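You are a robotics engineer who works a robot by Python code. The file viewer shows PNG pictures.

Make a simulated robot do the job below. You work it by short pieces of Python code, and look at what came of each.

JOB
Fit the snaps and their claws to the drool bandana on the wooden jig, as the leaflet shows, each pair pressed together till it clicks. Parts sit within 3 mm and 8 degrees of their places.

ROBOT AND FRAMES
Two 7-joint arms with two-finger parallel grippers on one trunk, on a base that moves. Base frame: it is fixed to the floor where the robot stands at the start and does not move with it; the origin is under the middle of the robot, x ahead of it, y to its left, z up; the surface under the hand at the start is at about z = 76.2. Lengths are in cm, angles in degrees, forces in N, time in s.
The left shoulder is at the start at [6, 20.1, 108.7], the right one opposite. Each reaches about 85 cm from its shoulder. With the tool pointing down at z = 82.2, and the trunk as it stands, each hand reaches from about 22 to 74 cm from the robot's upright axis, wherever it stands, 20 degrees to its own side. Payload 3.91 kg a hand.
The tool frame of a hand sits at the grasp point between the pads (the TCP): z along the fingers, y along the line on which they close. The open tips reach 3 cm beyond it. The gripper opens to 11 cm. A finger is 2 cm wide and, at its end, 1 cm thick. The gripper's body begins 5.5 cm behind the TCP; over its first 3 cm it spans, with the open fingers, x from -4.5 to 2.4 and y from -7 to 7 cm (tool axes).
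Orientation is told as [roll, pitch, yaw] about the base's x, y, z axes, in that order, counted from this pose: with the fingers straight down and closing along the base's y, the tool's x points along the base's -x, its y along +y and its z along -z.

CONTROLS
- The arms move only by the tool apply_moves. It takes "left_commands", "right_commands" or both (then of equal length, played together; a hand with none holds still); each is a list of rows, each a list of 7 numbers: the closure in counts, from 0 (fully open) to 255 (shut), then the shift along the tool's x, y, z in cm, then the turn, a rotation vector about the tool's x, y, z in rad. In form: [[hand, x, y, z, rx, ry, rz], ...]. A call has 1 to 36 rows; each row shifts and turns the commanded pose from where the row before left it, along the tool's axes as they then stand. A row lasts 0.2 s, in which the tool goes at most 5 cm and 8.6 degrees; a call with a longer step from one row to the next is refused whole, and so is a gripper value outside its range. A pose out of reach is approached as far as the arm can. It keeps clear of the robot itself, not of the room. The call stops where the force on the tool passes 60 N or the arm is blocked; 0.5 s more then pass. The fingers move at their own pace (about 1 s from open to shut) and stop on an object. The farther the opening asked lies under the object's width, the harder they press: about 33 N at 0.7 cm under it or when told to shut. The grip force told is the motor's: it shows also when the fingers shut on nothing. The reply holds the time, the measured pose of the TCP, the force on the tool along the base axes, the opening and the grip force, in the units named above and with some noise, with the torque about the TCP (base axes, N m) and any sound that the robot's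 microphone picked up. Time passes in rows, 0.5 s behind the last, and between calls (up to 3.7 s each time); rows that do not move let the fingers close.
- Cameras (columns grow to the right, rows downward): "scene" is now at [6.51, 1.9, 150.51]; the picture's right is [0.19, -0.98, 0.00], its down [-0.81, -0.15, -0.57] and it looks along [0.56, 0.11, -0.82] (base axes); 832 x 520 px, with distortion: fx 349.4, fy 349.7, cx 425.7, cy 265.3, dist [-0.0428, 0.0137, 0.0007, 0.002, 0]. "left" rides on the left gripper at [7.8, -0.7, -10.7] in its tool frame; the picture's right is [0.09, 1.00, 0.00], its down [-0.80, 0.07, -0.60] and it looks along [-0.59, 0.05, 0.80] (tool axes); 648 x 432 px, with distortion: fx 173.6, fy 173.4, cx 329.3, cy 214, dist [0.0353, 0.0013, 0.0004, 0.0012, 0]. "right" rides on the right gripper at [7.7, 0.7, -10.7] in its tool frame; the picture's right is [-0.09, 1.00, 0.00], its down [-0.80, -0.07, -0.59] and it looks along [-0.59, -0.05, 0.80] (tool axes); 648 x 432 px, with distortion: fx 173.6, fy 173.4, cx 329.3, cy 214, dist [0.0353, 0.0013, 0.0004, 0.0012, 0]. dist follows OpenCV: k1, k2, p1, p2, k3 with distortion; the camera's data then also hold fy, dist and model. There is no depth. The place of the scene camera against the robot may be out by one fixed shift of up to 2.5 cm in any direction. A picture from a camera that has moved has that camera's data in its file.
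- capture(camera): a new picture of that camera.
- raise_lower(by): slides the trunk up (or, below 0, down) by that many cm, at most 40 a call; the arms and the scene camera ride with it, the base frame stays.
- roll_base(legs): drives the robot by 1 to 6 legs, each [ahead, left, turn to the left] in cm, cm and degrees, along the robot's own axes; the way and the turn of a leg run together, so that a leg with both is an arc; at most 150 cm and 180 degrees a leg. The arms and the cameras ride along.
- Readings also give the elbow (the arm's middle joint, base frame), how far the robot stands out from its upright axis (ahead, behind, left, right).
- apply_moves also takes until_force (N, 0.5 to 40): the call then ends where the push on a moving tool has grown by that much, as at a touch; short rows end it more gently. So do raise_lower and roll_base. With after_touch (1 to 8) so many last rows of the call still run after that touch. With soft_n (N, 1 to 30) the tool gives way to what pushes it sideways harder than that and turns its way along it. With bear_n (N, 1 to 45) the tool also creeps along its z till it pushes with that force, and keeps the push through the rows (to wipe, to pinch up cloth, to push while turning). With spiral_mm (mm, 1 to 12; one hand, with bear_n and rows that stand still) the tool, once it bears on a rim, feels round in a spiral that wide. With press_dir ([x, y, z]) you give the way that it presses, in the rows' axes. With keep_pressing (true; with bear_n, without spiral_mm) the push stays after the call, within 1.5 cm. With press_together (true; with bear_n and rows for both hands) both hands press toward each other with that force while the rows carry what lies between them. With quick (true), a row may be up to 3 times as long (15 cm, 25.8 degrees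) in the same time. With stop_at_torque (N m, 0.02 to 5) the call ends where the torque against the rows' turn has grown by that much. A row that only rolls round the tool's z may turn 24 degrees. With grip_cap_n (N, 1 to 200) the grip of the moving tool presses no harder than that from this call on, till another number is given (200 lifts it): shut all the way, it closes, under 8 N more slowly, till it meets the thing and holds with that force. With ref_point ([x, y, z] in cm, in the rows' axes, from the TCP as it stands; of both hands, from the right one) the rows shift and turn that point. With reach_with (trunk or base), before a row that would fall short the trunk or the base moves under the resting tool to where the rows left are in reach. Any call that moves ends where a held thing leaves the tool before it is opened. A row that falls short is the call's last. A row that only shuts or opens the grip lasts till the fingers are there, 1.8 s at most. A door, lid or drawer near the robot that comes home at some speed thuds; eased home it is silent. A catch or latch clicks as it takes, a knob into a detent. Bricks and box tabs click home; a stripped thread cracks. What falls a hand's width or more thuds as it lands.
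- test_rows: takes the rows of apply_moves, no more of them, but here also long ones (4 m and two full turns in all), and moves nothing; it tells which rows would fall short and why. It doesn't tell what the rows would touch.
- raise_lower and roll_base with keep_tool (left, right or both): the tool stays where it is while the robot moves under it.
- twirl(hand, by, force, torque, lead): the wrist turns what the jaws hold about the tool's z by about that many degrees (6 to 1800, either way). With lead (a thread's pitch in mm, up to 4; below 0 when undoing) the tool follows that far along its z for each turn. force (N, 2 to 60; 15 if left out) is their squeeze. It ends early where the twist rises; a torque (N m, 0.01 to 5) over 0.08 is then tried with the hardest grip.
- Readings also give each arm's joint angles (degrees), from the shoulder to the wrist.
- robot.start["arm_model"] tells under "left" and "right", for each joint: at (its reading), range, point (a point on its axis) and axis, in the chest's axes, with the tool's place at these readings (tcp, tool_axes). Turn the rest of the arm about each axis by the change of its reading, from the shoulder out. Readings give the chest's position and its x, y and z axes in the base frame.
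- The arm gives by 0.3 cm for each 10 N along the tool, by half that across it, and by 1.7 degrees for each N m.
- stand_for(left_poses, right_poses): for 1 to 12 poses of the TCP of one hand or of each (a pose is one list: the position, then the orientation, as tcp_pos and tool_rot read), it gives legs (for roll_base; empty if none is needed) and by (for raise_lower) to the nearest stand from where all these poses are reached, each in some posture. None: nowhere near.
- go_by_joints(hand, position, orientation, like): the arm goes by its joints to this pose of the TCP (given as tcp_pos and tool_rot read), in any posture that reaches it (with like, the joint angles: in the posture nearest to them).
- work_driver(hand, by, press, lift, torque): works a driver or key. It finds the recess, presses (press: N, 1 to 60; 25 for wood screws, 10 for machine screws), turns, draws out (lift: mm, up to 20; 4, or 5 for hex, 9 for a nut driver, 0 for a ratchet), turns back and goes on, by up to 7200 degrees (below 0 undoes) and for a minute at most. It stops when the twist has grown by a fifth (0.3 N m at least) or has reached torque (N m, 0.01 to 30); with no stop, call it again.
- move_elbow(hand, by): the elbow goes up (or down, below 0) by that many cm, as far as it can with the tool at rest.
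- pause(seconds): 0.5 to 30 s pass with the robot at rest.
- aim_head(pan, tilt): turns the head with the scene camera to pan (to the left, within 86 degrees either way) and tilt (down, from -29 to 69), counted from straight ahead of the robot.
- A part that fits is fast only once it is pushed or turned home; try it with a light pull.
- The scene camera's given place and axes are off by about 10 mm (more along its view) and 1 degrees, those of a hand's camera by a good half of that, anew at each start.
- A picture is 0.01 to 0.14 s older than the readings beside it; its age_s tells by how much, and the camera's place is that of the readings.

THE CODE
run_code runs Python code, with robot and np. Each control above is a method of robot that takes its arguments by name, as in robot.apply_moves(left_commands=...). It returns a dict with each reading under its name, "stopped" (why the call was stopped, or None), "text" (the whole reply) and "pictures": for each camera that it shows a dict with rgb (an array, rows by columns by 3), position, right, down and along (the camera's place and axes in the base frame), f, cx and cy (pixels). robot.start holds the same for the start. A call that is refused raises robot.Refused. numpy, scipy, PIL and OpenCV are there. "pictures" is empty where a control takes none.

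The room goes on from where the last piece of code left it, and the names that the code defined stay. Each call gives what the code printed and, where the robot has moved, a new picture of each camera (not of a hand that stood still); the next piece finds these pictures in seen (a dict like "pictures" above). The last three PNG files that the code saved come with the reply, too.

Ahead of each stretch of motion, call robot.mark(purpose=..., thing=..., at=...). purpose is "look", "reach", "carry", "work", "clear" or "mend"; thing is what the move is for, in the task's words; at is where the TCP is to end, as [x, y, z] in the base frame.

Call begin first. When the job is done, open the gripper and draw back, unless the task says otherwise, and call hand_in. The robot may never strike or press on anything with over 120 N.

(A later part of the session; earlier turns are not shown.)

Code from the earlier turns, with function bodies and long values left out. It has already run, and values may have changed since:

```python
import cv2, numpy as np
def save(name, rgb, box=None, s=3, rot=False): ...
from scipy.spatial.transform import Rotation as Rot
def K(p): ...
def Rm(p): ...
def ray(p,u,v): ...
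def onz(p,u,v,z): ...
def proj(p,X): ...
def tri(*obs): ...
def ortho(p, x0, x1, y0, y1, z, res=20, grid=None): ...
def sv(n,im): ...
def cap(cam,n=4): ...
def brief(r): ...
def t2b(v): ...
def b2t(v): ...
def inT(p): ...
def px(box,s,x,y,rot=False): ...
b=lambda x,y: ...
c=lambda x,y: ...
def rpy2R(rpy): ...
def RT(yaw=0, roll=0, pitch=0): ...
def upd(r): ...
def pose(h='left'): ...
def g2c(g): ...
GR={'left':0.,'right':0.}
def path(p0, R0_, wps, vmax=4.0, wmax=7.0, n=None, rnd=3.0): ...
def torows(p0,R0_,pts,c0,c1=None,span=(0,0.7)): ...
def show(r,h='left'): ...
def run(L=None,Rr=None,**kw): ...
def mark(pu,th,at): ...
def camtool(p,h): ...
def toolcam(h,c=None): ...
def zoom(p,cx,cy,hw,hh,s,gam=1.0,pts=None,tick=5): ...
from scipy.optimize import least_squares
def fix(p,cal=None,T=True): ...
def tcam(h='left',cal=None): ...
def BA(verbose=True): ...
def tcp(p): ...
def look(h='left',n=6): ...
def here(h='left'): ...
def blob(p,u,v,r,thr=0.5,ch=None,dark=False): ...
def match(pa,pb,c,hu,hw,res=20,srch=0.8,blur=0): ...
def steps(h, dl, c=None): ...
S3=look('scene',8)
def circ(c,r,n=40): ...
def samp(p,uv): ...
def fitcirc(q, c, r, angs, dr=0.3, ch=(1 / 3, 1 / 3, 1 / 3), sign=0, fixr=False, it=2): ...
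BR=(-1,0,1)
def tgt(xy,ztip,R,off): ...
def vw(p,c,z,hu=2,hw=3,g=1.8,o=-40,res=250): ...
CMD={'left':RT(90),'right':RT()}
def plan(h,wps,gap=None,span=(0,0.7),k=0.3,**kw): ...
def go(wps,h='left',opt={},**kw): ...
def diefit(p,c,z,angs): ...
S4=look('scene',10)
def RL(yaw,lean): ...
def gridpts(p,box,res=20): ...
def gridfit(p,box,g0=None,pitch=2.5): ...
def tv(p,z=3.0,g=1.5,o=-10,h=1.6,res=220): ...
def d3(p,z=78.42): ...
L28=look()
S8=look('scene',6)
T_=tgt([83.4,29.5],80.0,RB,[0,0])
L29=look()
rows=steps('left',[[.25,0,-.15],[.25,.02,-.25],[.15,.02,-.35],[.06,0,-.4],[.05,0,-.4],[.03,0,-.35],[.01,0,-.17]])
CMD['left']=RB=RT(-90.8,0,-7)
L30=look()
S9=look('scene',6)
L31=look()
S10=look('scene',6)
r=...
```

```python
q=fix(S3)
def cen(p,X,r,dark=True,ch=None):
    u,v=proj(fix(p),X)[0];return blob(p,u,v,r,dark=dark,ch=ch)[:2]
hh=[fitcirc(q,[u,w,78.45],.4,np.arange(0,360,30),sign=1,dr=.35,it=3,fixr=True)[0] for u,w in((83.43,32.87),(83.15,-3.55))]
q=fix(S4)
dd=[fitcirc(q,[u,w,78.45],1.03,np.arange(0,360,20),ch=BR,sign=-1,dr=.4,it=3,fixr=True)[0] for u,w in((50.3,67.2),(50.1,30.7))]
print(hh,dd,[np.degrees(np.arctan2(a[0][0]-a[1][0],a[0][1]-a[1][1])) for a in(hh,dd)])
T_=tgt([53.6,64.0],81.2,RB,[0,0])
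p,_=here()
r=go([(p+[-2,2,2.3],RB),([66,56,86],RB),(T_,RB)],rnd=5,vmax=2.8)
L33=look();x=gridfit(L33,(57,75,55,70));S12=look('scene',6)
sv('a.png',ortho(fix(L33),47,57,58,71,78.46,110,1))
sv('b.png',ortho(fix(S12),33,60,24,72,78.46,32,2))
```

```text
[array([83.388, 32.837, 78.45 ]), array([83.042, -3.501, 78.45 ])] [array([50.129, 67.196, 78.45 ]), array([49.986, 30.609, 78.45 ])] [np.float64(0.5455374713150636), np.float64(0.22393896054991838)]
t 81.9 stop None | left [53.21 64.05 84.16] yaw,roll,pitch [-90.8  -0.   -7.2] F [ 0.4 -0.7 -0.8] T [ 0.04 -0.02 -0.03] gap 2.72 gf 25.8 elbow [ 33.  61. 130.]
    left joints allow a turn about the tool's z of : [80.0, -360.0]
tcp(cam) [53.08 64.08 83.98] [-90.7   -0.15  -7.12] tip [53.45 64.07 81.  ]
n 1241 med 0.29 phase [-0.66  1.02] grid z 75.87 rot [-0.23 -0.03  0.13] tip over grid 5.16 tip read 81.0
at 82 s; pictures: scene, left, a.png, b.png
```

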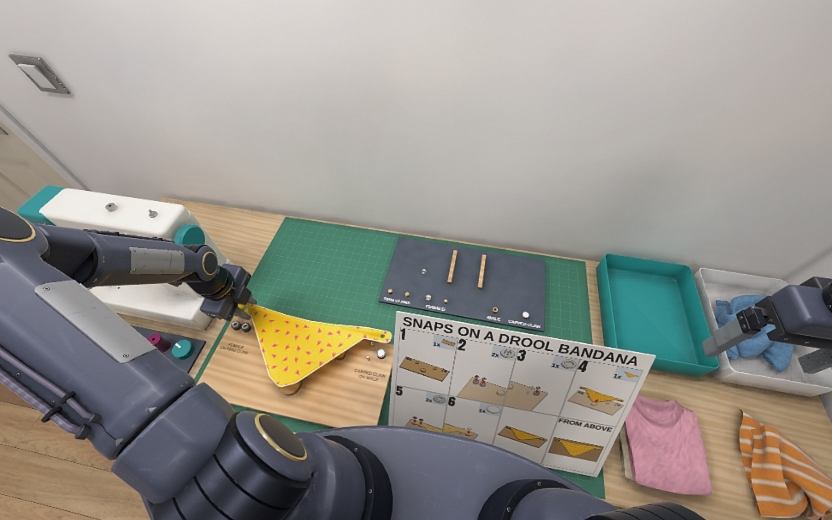

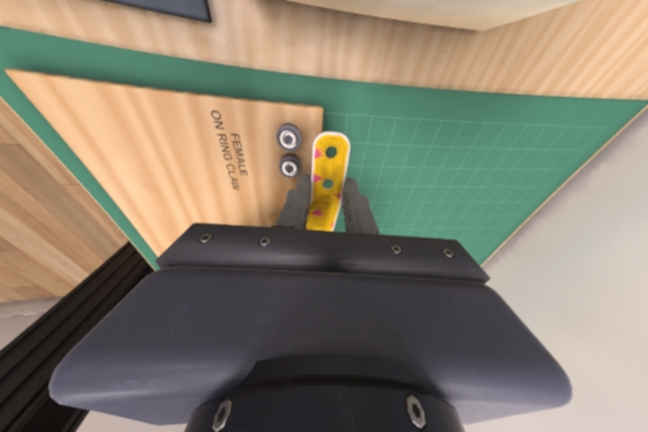

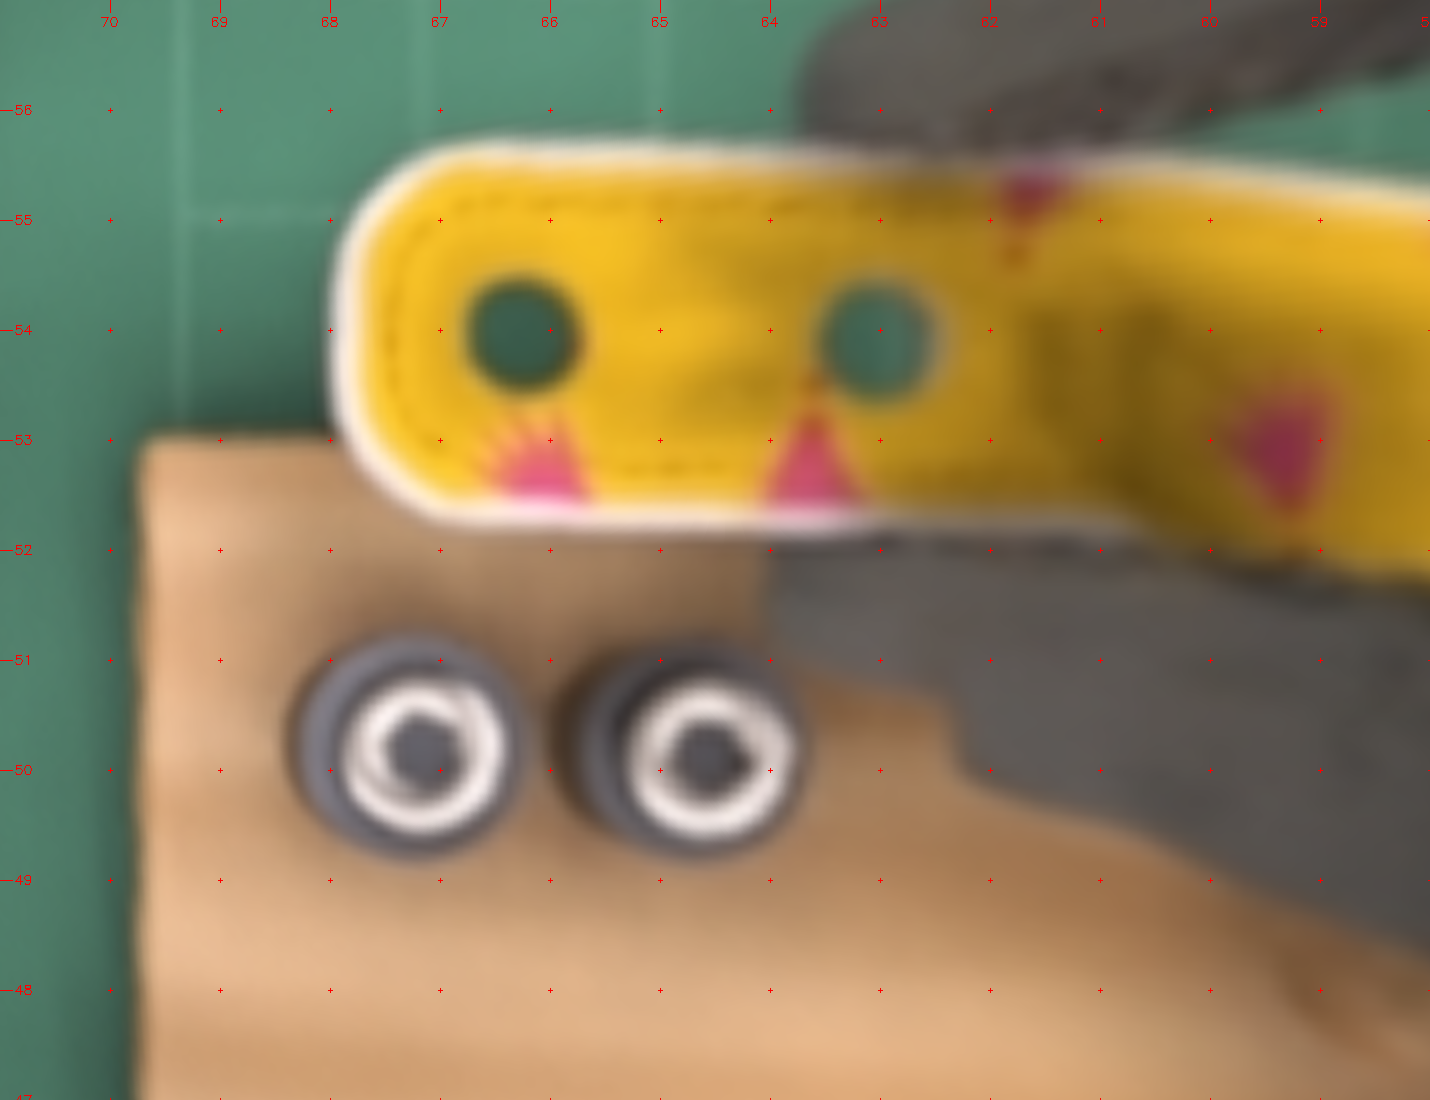

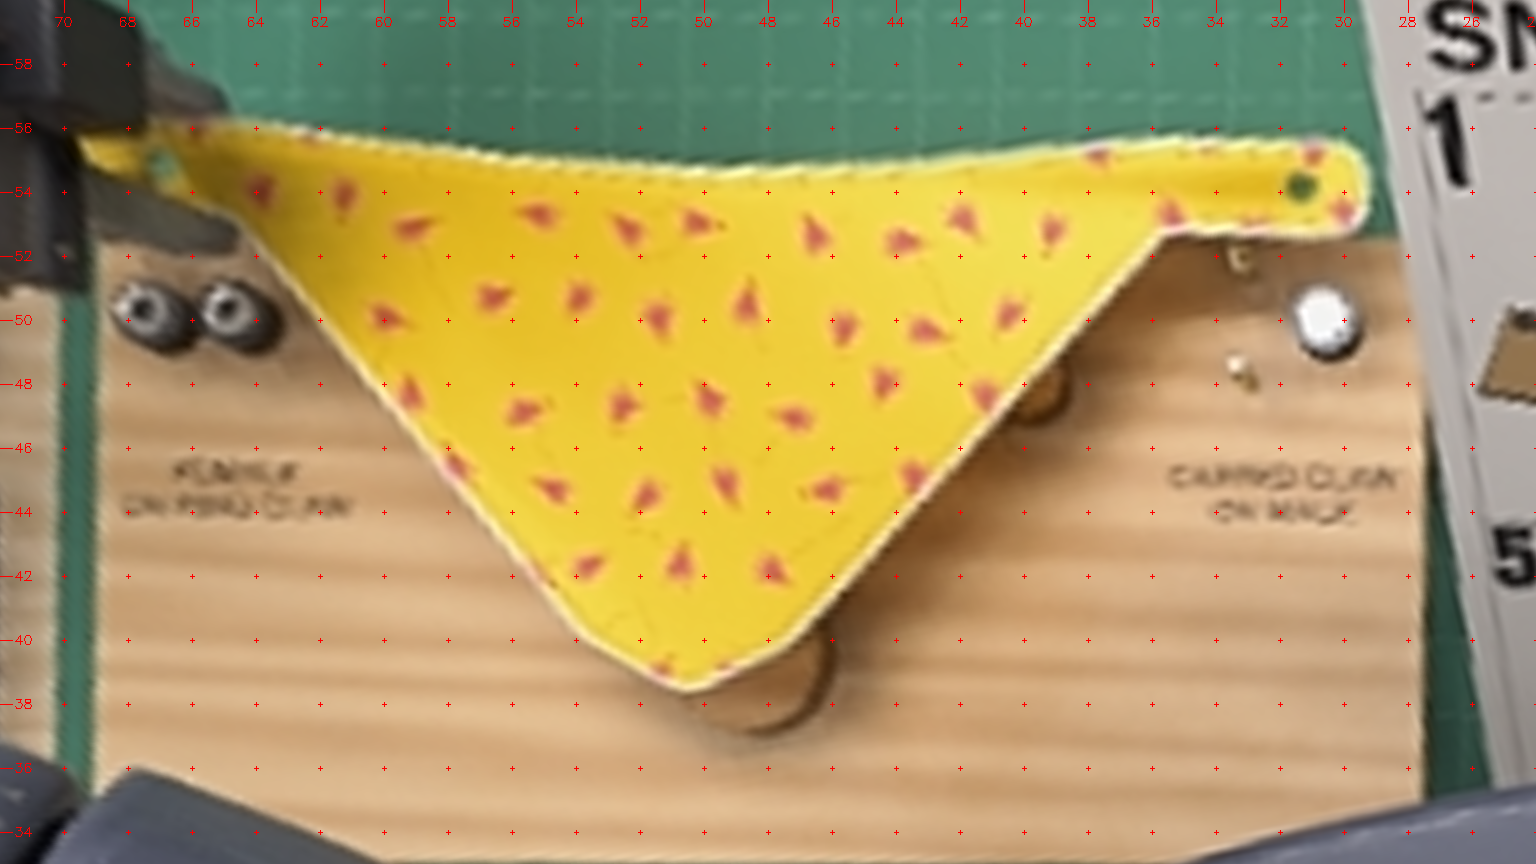

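```python
from scipy import ndimage as ni
def flowers(p,box,z,res=20):
    a=ortho(fix(p),*box,z,res).astype(np.float32)
    yel=ni.binary_fill_holes((a[...,0]>150)&(a[...,2]<.5*a[...,0])&(a[...,1]>.68*a[...,0]));yel=ni.binary_erosion(yel,iterations=6)
    g=a[...,1]/(a[...,0]+1);d=(cv2.medianBlur((g*200).clip(0,255).astype(np.uint8),61)/200.-g)*yel
    lab,n=ni.label(d>.08);out=[]
    for l in range(1,n+1):
        m=lab==l
        if 90<m.sum()<700 and not (ni.binary_dilation(m)&~yel).any():
            i,j=ni.center_of_mass((d-.08)*m);out.append([box[1]-i/res,box[3]-j/res,z])
    return np.array(out)
F0=flowers(S9,(66,87,-7,29),78.45)
q=fix(S9);H3=fitcirc(q,[83.4,-3.7,78.45],.4,np.arange(0,360,30),sign=1,dr=.4,it=4,fixr=True)[0]
H2=fitcirc(fix(S8),[83.8,30.1,78.45],.4,np.arange(180,361,30),sign=1,dr=.35,it=4,fixr=True)[0]
F8=flowers(S8,(66,87,-7,29),78.45);dd_=np.array([f-F8[np.argmin(np.linalg.norm(F8-f,axis=1))] for f in F0]);H2=H2+np.median(dd_,0)
print(len(F0),H2,H3,np.linalg.norm(H2-H3))
def bpose(p,h2guess):
    g=np.array(h2guess);F=flowers(p,(33,60,26,66),g[2]);M=F0-H2
    idx=[np.argmin(np.linalg.norm(F-(m+g),axis=1)) for m in M];ok=np.linalg.norm(F[idx]-(M+g),axis=1)<.9
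    q=fix(p);uv=proj(q,F[idx][ok]);M=M[ok]
    f=lambda x:np.r_[(proj(q,Rot.from_rotvec(np.radians(x[3:])).apply(M)+x[:3])-uv).ravel()/.15,(x[2]-g[2])/.05]
    s=least_squares(f,np.r_[g,0,0,0],loss='soft_l1');x=s.x;R=Rot.from_rotvec(np.radians(x[3:]))
    print('n',ok.sum(),'rms',np.sqrt((s.fun**2).mean()).round(2),'h2',x[:3].round(2),'rot',x[3:].round(2),'sd',np.sqrt(np.diag(np.linalg.inv(s.jac.T@s.jac)))[3:].round(2),'h3',(R.apply(H3-H2)+x[:3]).round(2),'tip z',(R.apply([-15,-16,0])+x[:3])[2].round(2))
    print('  h3 level',fitcirc(q,np.r_[(R.apply(H3-H2)+x[:3])[:2],g[2]],.4,np.arange(0,360,30),ch=(1,0,-1),sign=1,dr=.4,it=4,fixr=True)[0])
    return x
bpose(S12,[53.3,64.6,81.68])
q=fix(S12);print([fitcirc(q,[u,w,78.45],1.03,np.arange(0,360,20),ch=BR,sign=-1,dr=.4,it=3,fixr=True)[0] for u,w in((50.1,67.2),(50.1,64.6),(49.9,30.6))])
print('male',fitcirc(q,[50,30.7,78.55],.75,np.arange(0,360,20),sign=-1,dr=.35,it=3)[0])
print('hand',[diefit(L33,c_,78.44,np.arange(0,360,10)) for c_ in([50.2,67.25],[50.2,64.7])])
print([fitcirc(fix(L33),[53.4,w,81.68],.42,np.arange(0,360,20),ch=(1,0,-1),sign=1,dr=.3,it=3) for w in (67.1,64.55)])
```

```text
30 [83.83493223 30.11895151 78.45      ] [83.184 -3.75  78.45 ] 33.87520611636876
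n 29 rms 1.91 h2 [53.18 64.31 82.36] rot [-0.73  0.06 -0.27] sd [0.25 0.3  0.09] h3 [52.37 30.45 82.79] tip z 82.58
  h3 level [52.875 30.669 81.68 ]
[array([50.173, 67.284, 78.45 ]), array([50.152, 64.634, 78.45 ]), array([49.959, 30.57 , 78.45 ])]
male [49.992 30.592 78.55 ]
hand [(array([50.207, 67.251, 78.44 ]), np.float64(1.054), np.float64(0.012)), (array([50.177, 64.693, 78.44 ]), np.float64(1.047), np.float64(0.022))]
[(array([53.425, 67.229, 81.68 ]), np.float64(0.414), np.float64(0.008)), (array([53.38, 64.63, 81.68]), np.float64(0.443), np.float64(0.008))]
at 82 s; pictures: none, as the robot has not moved
```

```python
def rel(d,rv,n,ref=(0,0,3),h='left',prof=None):
    # shift d and turn rv (table axes, degrees) about a point in the tool
    p,R=here(h);c=p+R@np.array(ref,float);pts=[]
    v=np.minimum(np.minimum(np.arange(n)+0.8,n-np.arange(n)-0.4),2.2);ts=np.cumsum(v)/v.sum()
    for a in ts:
        Q=Rot.from_rotvec(np.radians(rv)*a).as_matrix()@R;pts.append((c+np.array(d)*a-Q@np.array(ref,float),Q))
    CMD[h]=Rot.from_rotvec(np.radians(rv)).as_matrix()@CMD[h]
    return torows(p,R,pts,GR[h])
r=run(rel([-3.2,.04,-1.35],[0,0,.75],5))
L34=look();x=gridfit(L34,(55,75,55,70));S13=look('scene',8)
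zb=tcp(L34)[0][2]-2.98+.68
bpose(S13,[50.2,64.7,zb])
sv('a.png',ortho(fix(L34),46,54,58,71,78.46,110,1))
sv('b.png',ortho(fix(S13),45,55,26,40,zb,100,1))
print([fitcirc(fix(L34),[50.2,w,zb],.42,np.arange(0,360,20),ch=(1,0,-1),sign=1,dr=.3,it=3) for w in (67.2,64.65)])
print(match(L33,L34,[45,65.2,77.45],1.5,3.8)[1:])
```

```text
t 84.0 stop None | left [49.91 63.99 82.72] yaw,roll,pitch [-90.3  -0.   -7.1] F [ 0.6 -0.6 -1.2] T [0.08 0.03 0.  ] gap 2.72 gf 25.6 elbow [ 32.  62. 131.]
    left joints allow a turn about the tool's z of : [90.0, -360.0]
tcp(cam) [49.88 64.2  82.77] [-90.21  -0.01  -6.97] tip [50.24 64.2  79.79]
n 1455 med 0.26 phase [-0.75  0.92] grid z 75.92 rot [-0.23 -0.14  0.14] tip over grid 3.9 tip read 79.79
n 29 rms 1.94 h2 [49.93 64.35 81.17] rot [-0.65  0.19  0.23] sd [0.26 0.31 0.09] h3 [49.42 30.48 81.55] tip z 81.4
  h3 level [49.903 30.722 80.472]
[(array([50.192, 67.357, 80.472]), np.float64(0.411), np.float64(0.01)), (array([50.178, 64.729, 80.472]), np.float64(0.445), np.float64(0.008))]
(np.float32(0.69679743), array([-0.01866102,  0.08379994,  0.        ]))
at 84 s; pictures: scene, left, a.png, b.png
```

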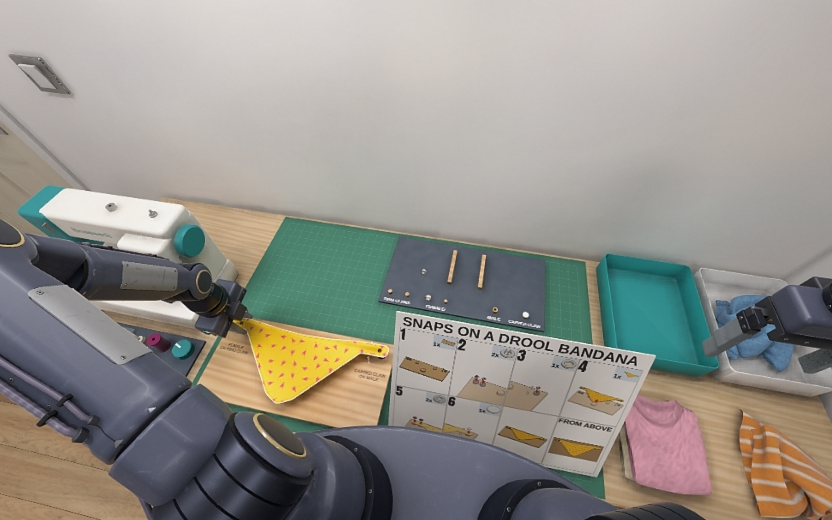

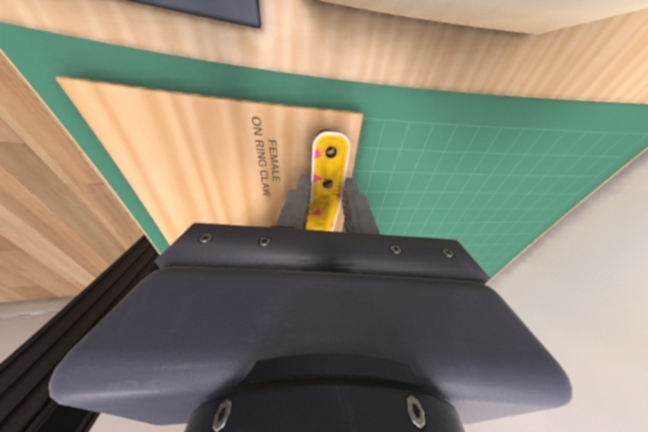

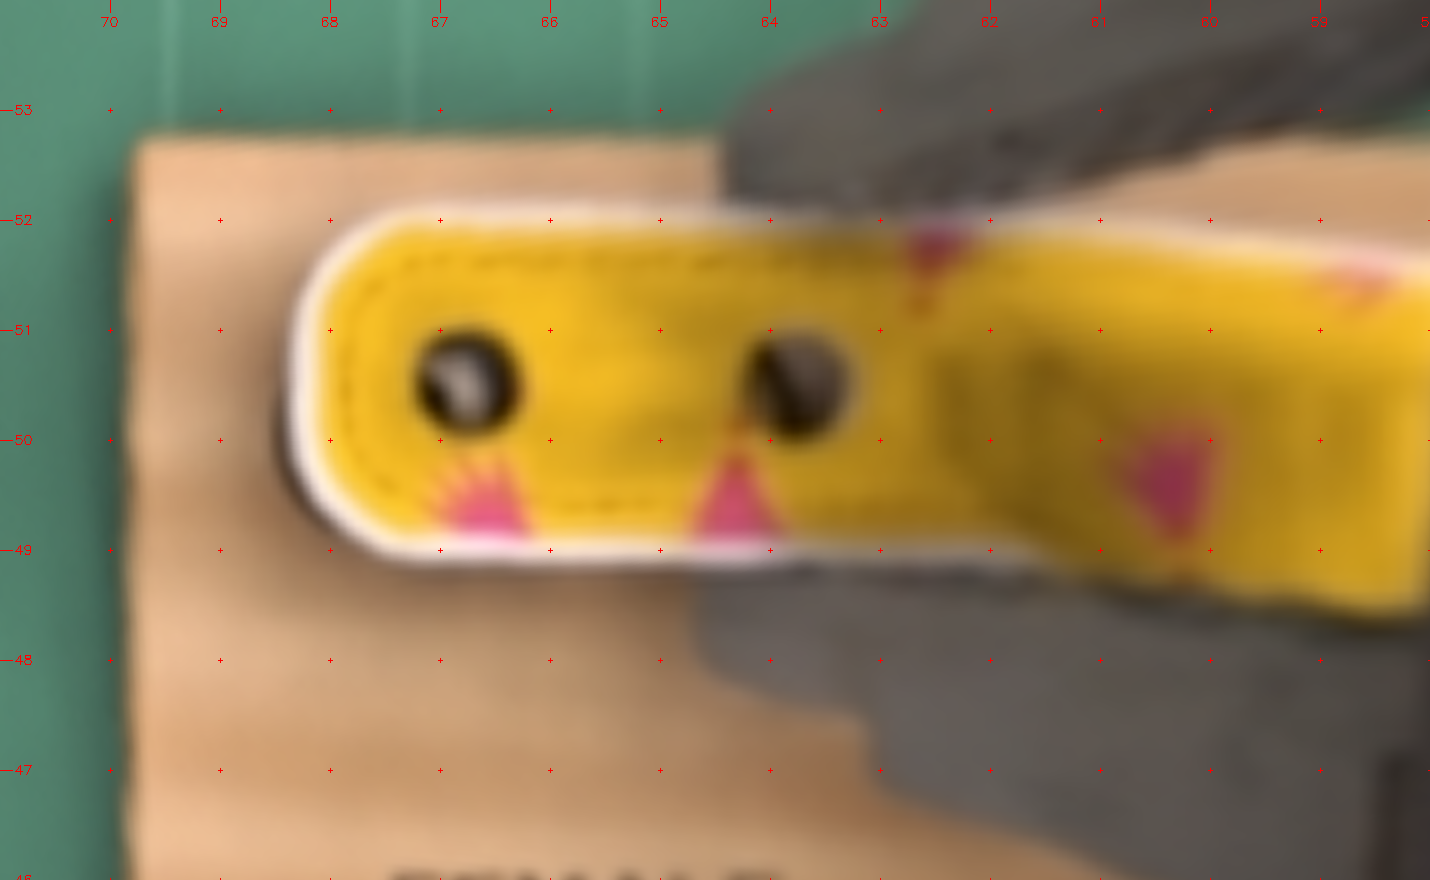

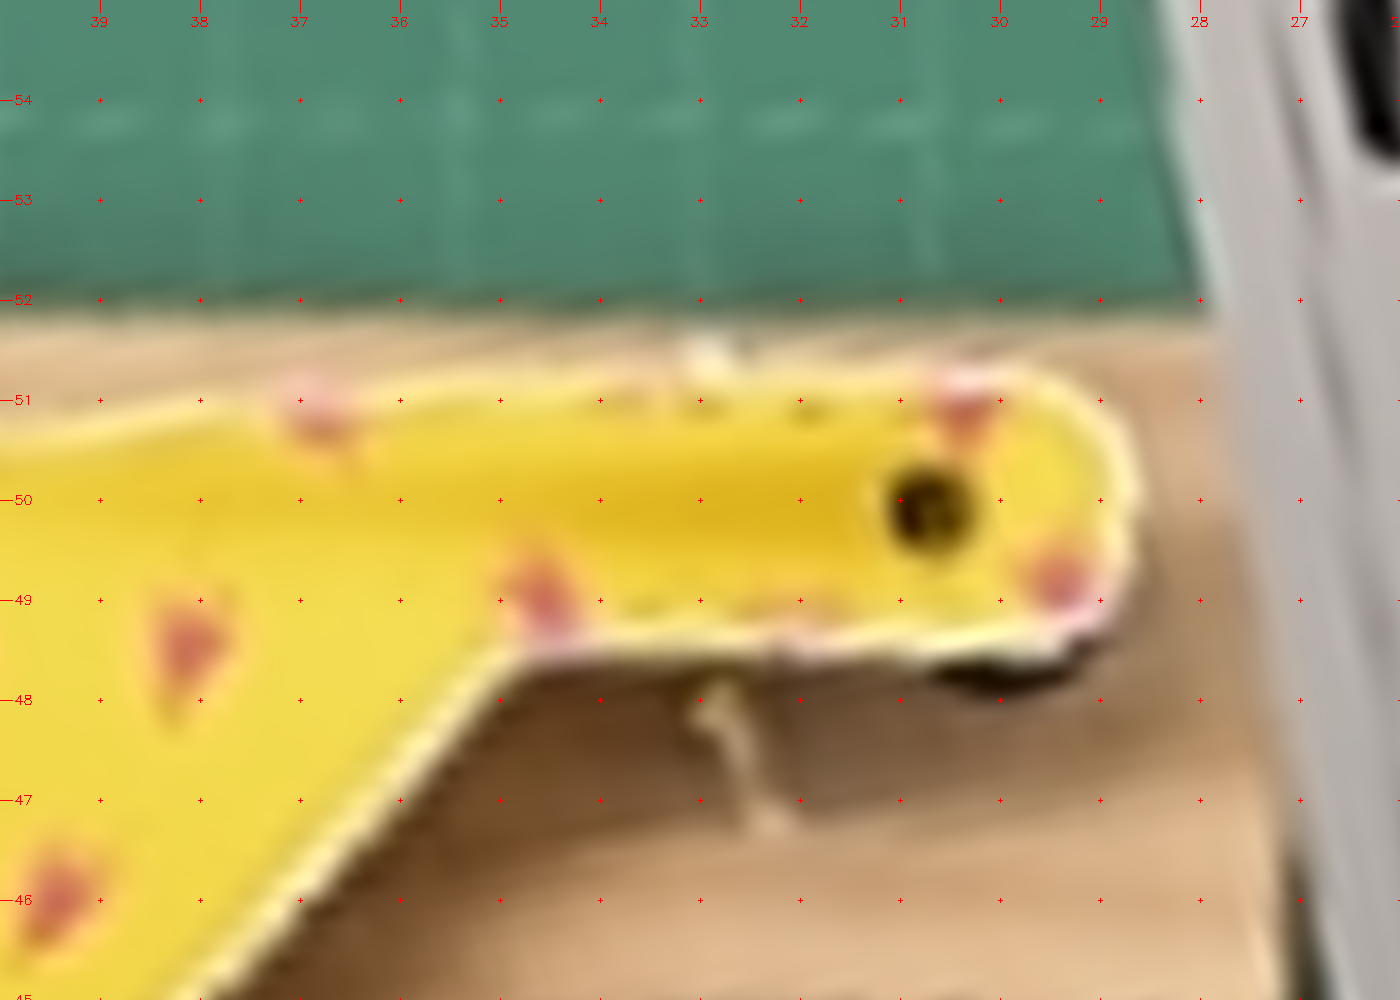

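```python
r=run(rel([0,0,-.55],[.42,0,.38],3))
def chk():
    L=look();x=gridfit(L,(55,75,55,70));S=look('scene',8)
    zb=tcp(L)[0][2]-2.98+.68
    bpose(S,[50.2,64.7,zb])
    sv('a.png',vw(L,[50.2,66],zb,2.2,3.2,g=1.2,o=0,res=220))
    sv('b.png',ortho(fix(S),46,54,27,37,zb,120,1))
    print([fitcirc(fix(L),[50.2,w,zb],.42,np.arange(0,360,20),ch=(1,0,-1),sign=1,dr=.3,it=3) for w in (67.2,64.65)])
    print('text',match(L33,L,[44.8,67,77.45],1.2,2.0)[1:],'corner',match(L34,L,[52.9,69.3,77.45],.6,.6,srch=.4)[1:])
    return L,S
L35,S14=chk()
```

```text
t 84.8 stop None | left [49.88 64.02 82.23] yaw,roll,pitch [-89.9   0.6  -7. ] F [-0.1 -1.2 -0.9] T [ 0.06  0.02 -0.02] gap 2.72 gf 25.9 elbow [ 33.  61. 130.]
    left joints allow a turn about the tool's z of : [90.0, -360.0]
tcp(cam) [49.93 64.14 82.25] [-89.77   0.57  -6.91] tip [50.29 64.17 79.27]
n 1472 med 0.24 phase [-0.78  0.87] grid z 75.91 rot [-0.12 -0.19  0.23] tip over grid 3.38 tip read 79.27
n 29 rms 2.15 h2 [49.94 64.34 80.71] rot [0.07 0.28 0.81] sd [0.27 0.34 0.1 ] h3 [49.77 30.46 80.68] tip z 80.77
  h3 level [50.135 30.633 79.95 ]
[(array([50.225, 67.304, 79.95 ]), np.float64(0.411), np.float64(0.009)), (array([50.224, 64.717, 79.95 ]), np.float64(0.451), np.float64(0.012))]
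text (np.float32(0.96603984), array([0.03802292, 0.08460447, 0.        ])) corner (np.float32(0.99662364), array([ 0.01678322, -0.00331192,  0.        ]))
at 85 s; pictures: scene, left, a.png, b.png
```

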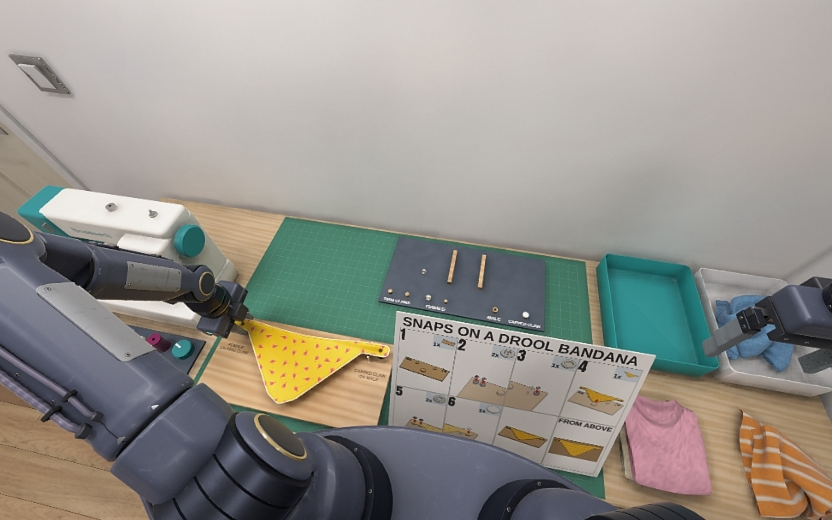

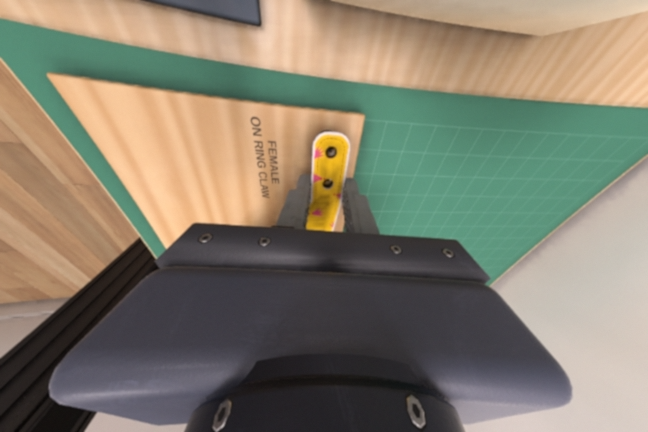

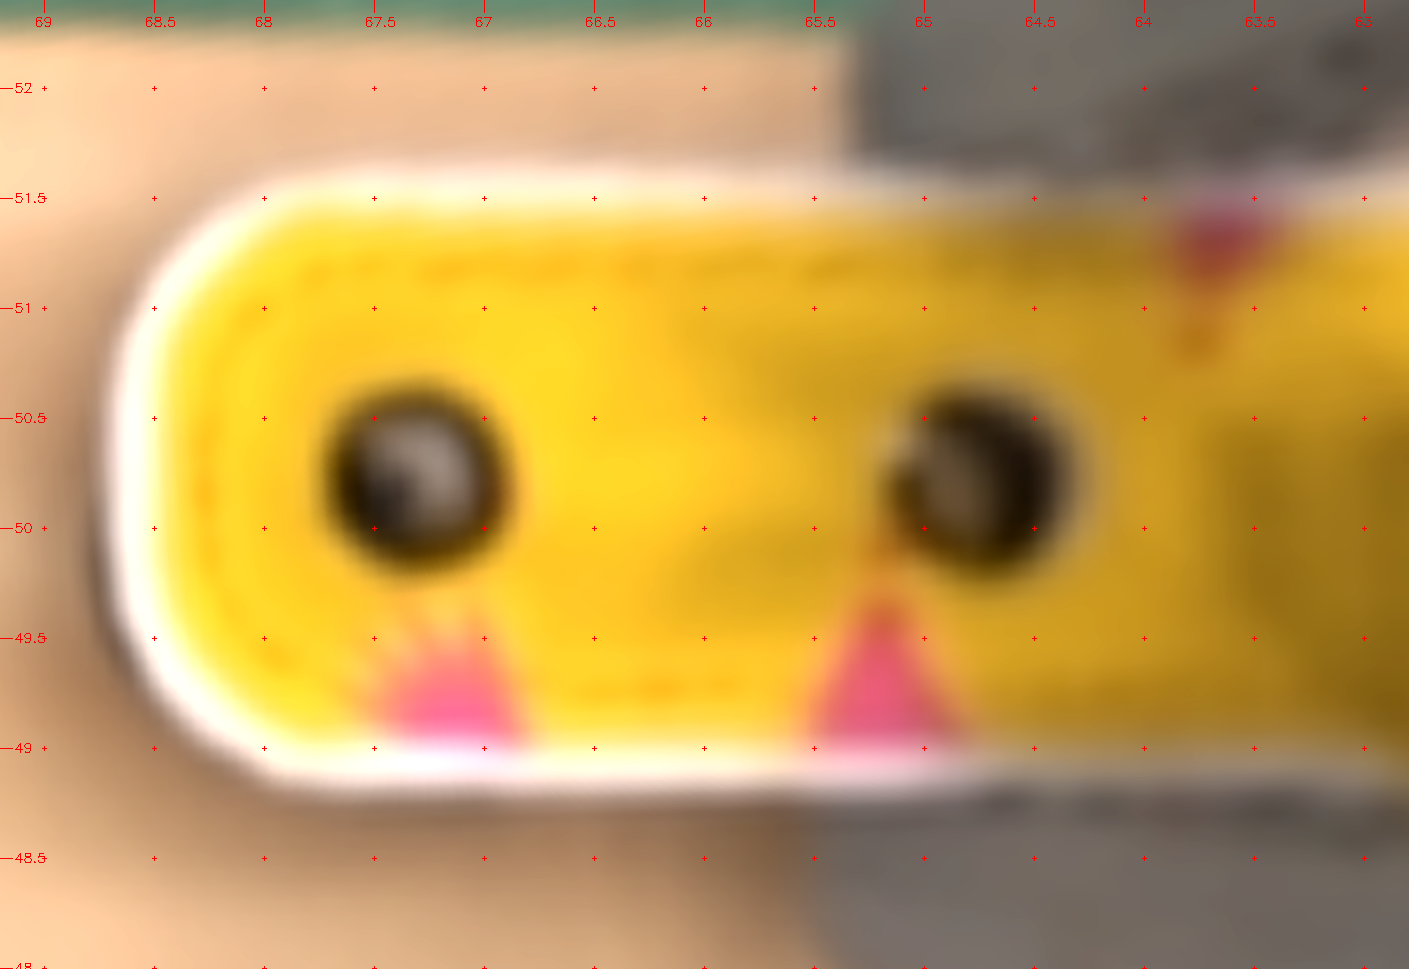

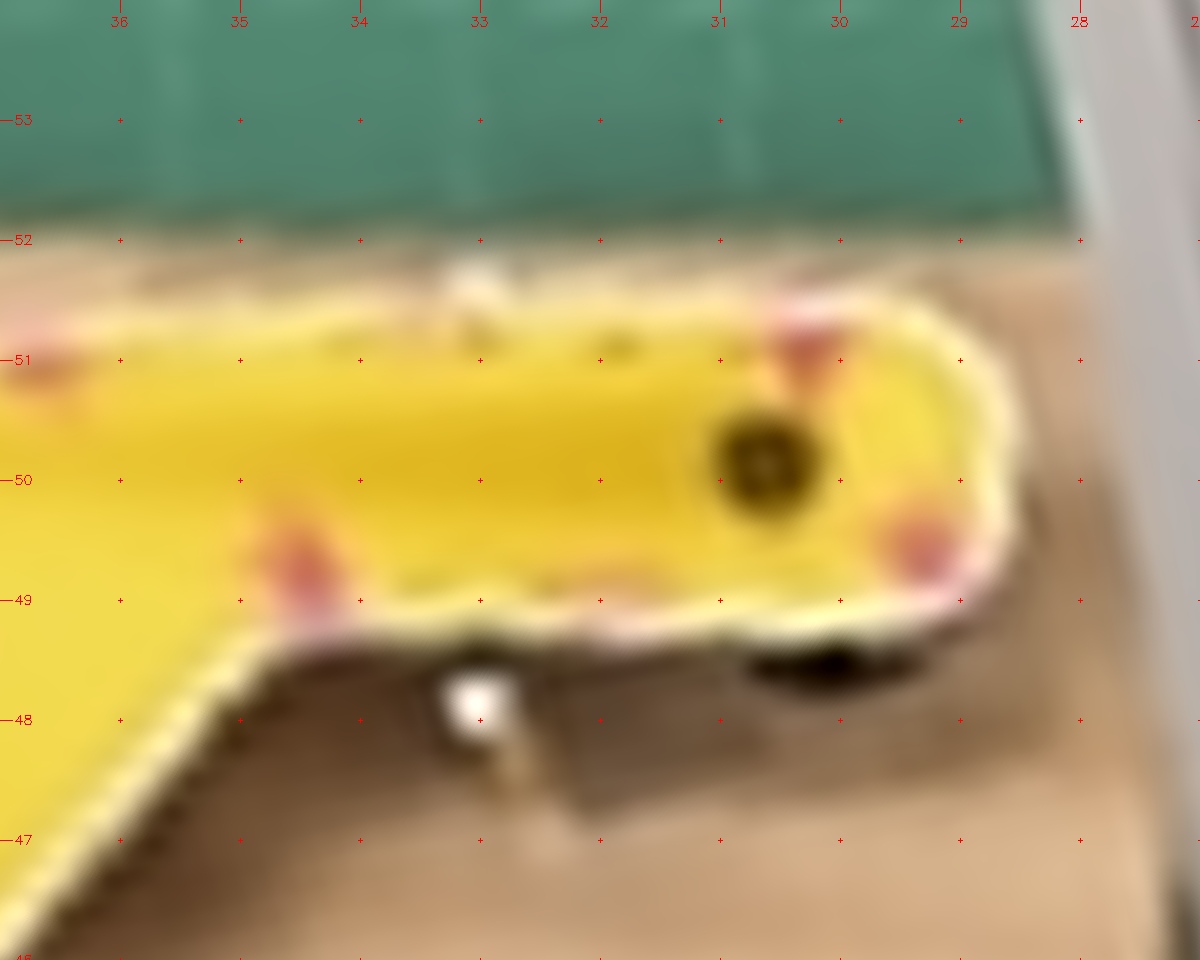

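```python
rows=rel([0,.02,-.08],[0,0,-.27],2)+steps('left',[[0,0,-.17]]*3)
r=run(rows,until_force=2.5)
L36,S15=chk()
```

```text
t 86.2 stop None | left [49.78 64.1  81.55] yaw,roll,pitch [-89.9   0.6  -7. ] F [ 0.2  0.9 -1.1] T [ 0.04 -0.03  0.02] gap 2.72 gf 26.5 elbow [ 33.  62. 130.]
    left joints allow a turn about the tool's z of : [90.0, -360.0]
tcp(cam) [49.92 64.13 81.62] [-89.79   0.71  -6.93] tip [50.29 64.17 78.64]
n 1422 med 0.24 phase [-0.77  0.9 ] grid z 75.94 rot [-0.33 -0.05  0.23] tip over grid 2.75 tip read 78.64
n 29 rms 1.73 h2 [49.91 64.34 79.93] rot [-0.2   0.3   0.81] sd [0.27 0.32 0.1 ] h3 [49.74 30.47 80.05] tip z 80.06
  h3 level [50.05  30.587 79.321]
[(array([50.193, 67.31 , 79.321]), np.float64(0.402), np.float64(0.014)), (array([50.215, 64.671, 79.321]), np.float64(0.444), np.float64(0.009))]
text (np.float32(0.97340703), array([0.05418224, 0.10343045, 0.        ])) corner (np.float32(0.9948421), array([0.05803513, 0.02822648, 0.        ]))
at 86 s; pictures: scene, left, a.png, b.png
```

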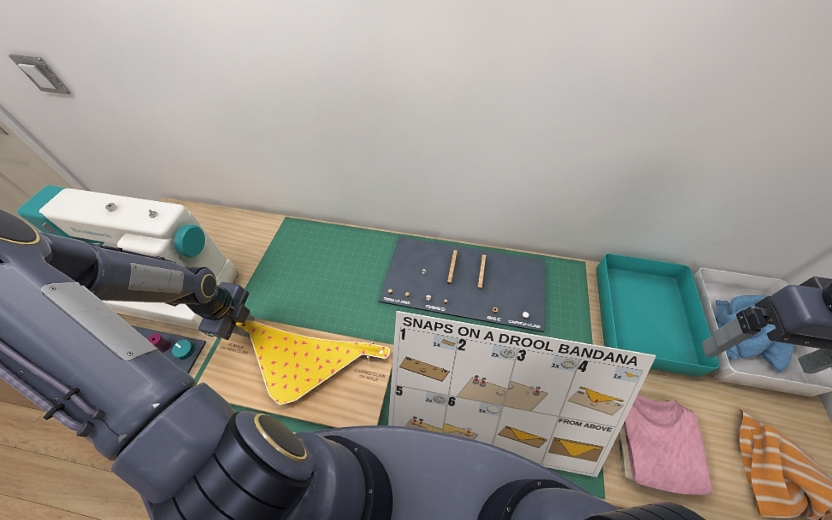

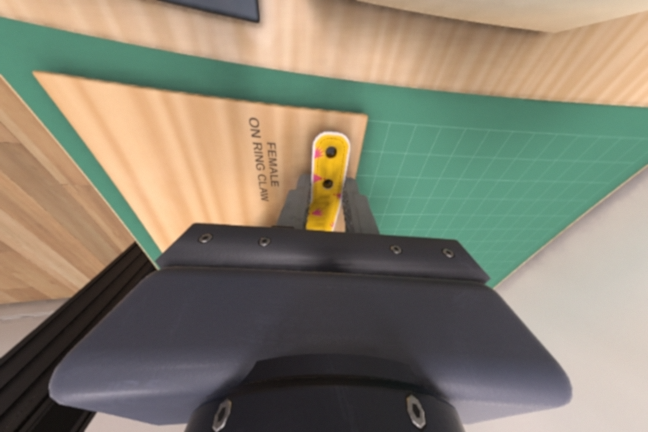

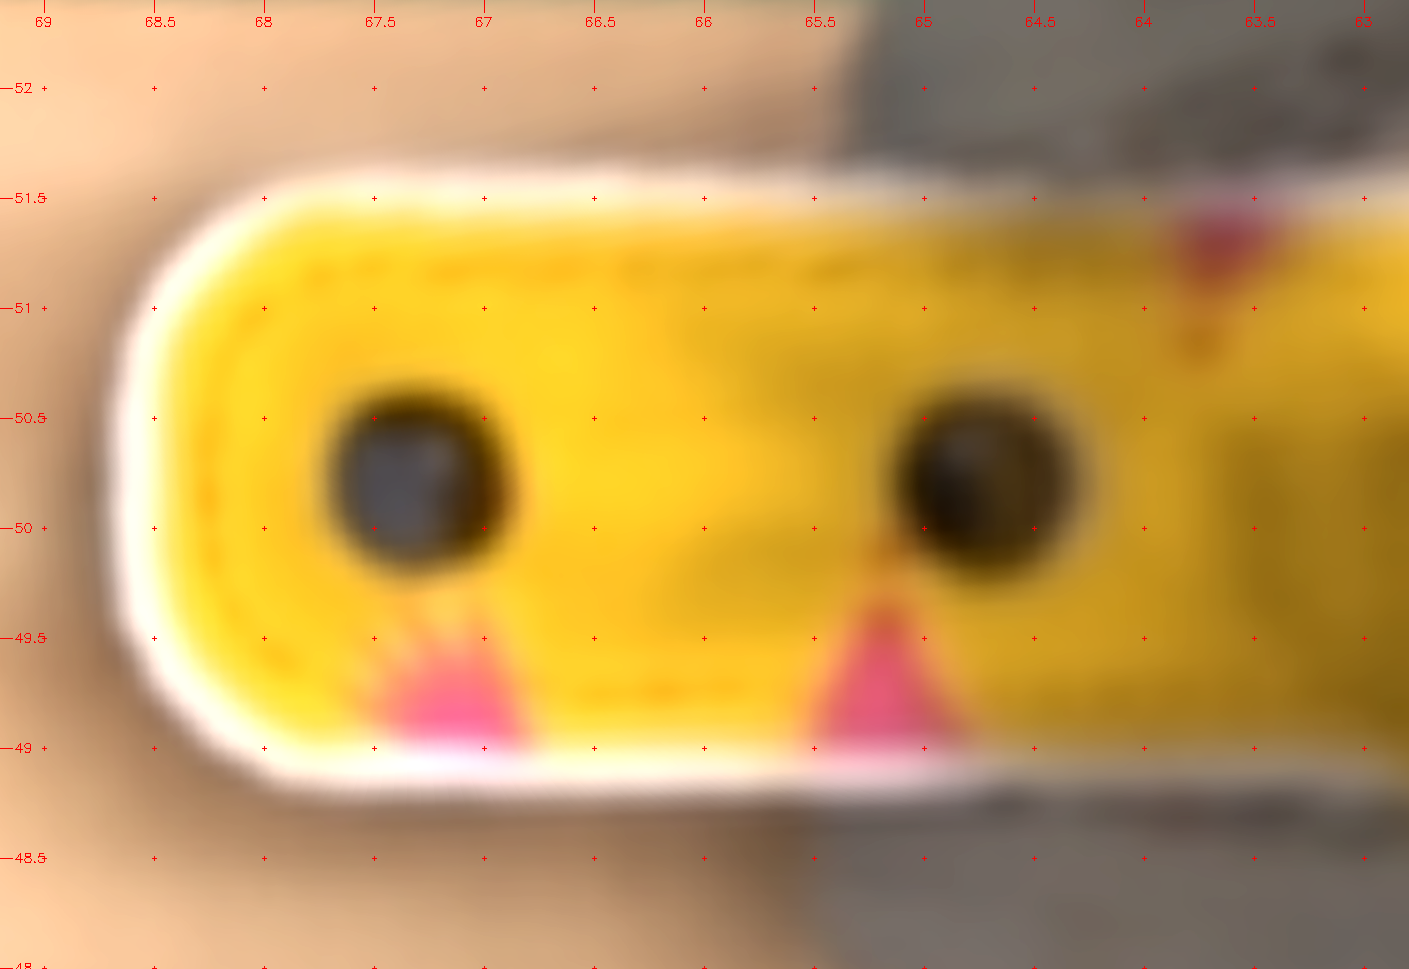

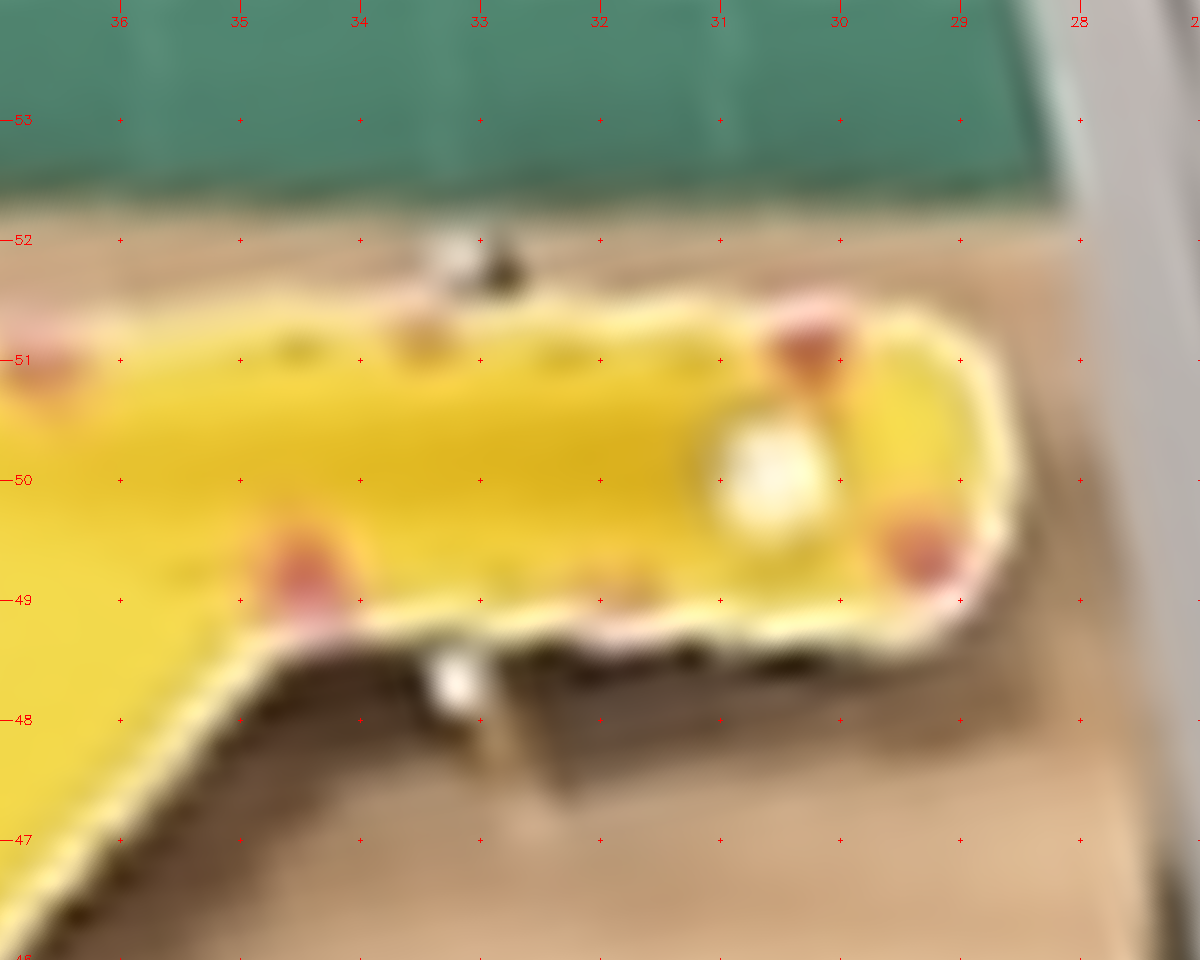

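```python
r=run(steps('left',[[0,.01,-.06]]+[[0,0,-.06]]*14),until_force=2)
L37,S16=chk()
```

```text
t 89.1 stop stopped in row 12 (left hand): the force on the tool changed by as much as was asked; the commanded pose now lies on the row's line, as far along as the tool got | left [49.82 64.03 81.03] yaw,roll,pitch [-89.8   0.4  -6.9] F [-1.  -0.6  0.2] T [-0.09 -0.01  0.05] gap 2.72 gf 25.7 elbow [ 33.  62. 129.]
    left joints allow a turn about the tool's z of : [90.0, -360.0]
    stopped in row 12 (left hand) : the force on the tool changed by as much as was asked; the commanded pose now lies on the row's line, as far along as the tool got
tcp(cam) [49.79 64.08 80.99] [-89.71   0.42  -6.86] tip [50.15 64.1  78.01]
n 1356 med 0.22 phase [-0.73  0.91] grid z 75.89 rot [-0.2  -0.17  0.22] tip over grid 2.15 tip read 78.01
n 29 rms 2.07 h2 [49.83 64.32 79.43] rot [-0.3   0.36  0.92] sd [0.27 0.32 0.09] h3 [49.72 30.44 79.61] tip z 79.61
  h3 level [50.112 30.605 78.688]
[(array([50.085, 67.258, 78.688]), np.float64(0.412), np.float64(0.01)), (array([50.053, 64.644, 78.688]), np.float64(0.457), np.float64(0.015))]
text (np.float32(0.95961785), array([0.01010253, 0.08117178, 0.        ])) corner (np.float32(0.99542654), array([-0.03746267, -0.01864234,  0.        ]))
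at 89 s; pictures: scene, left, a.png, b.png
```

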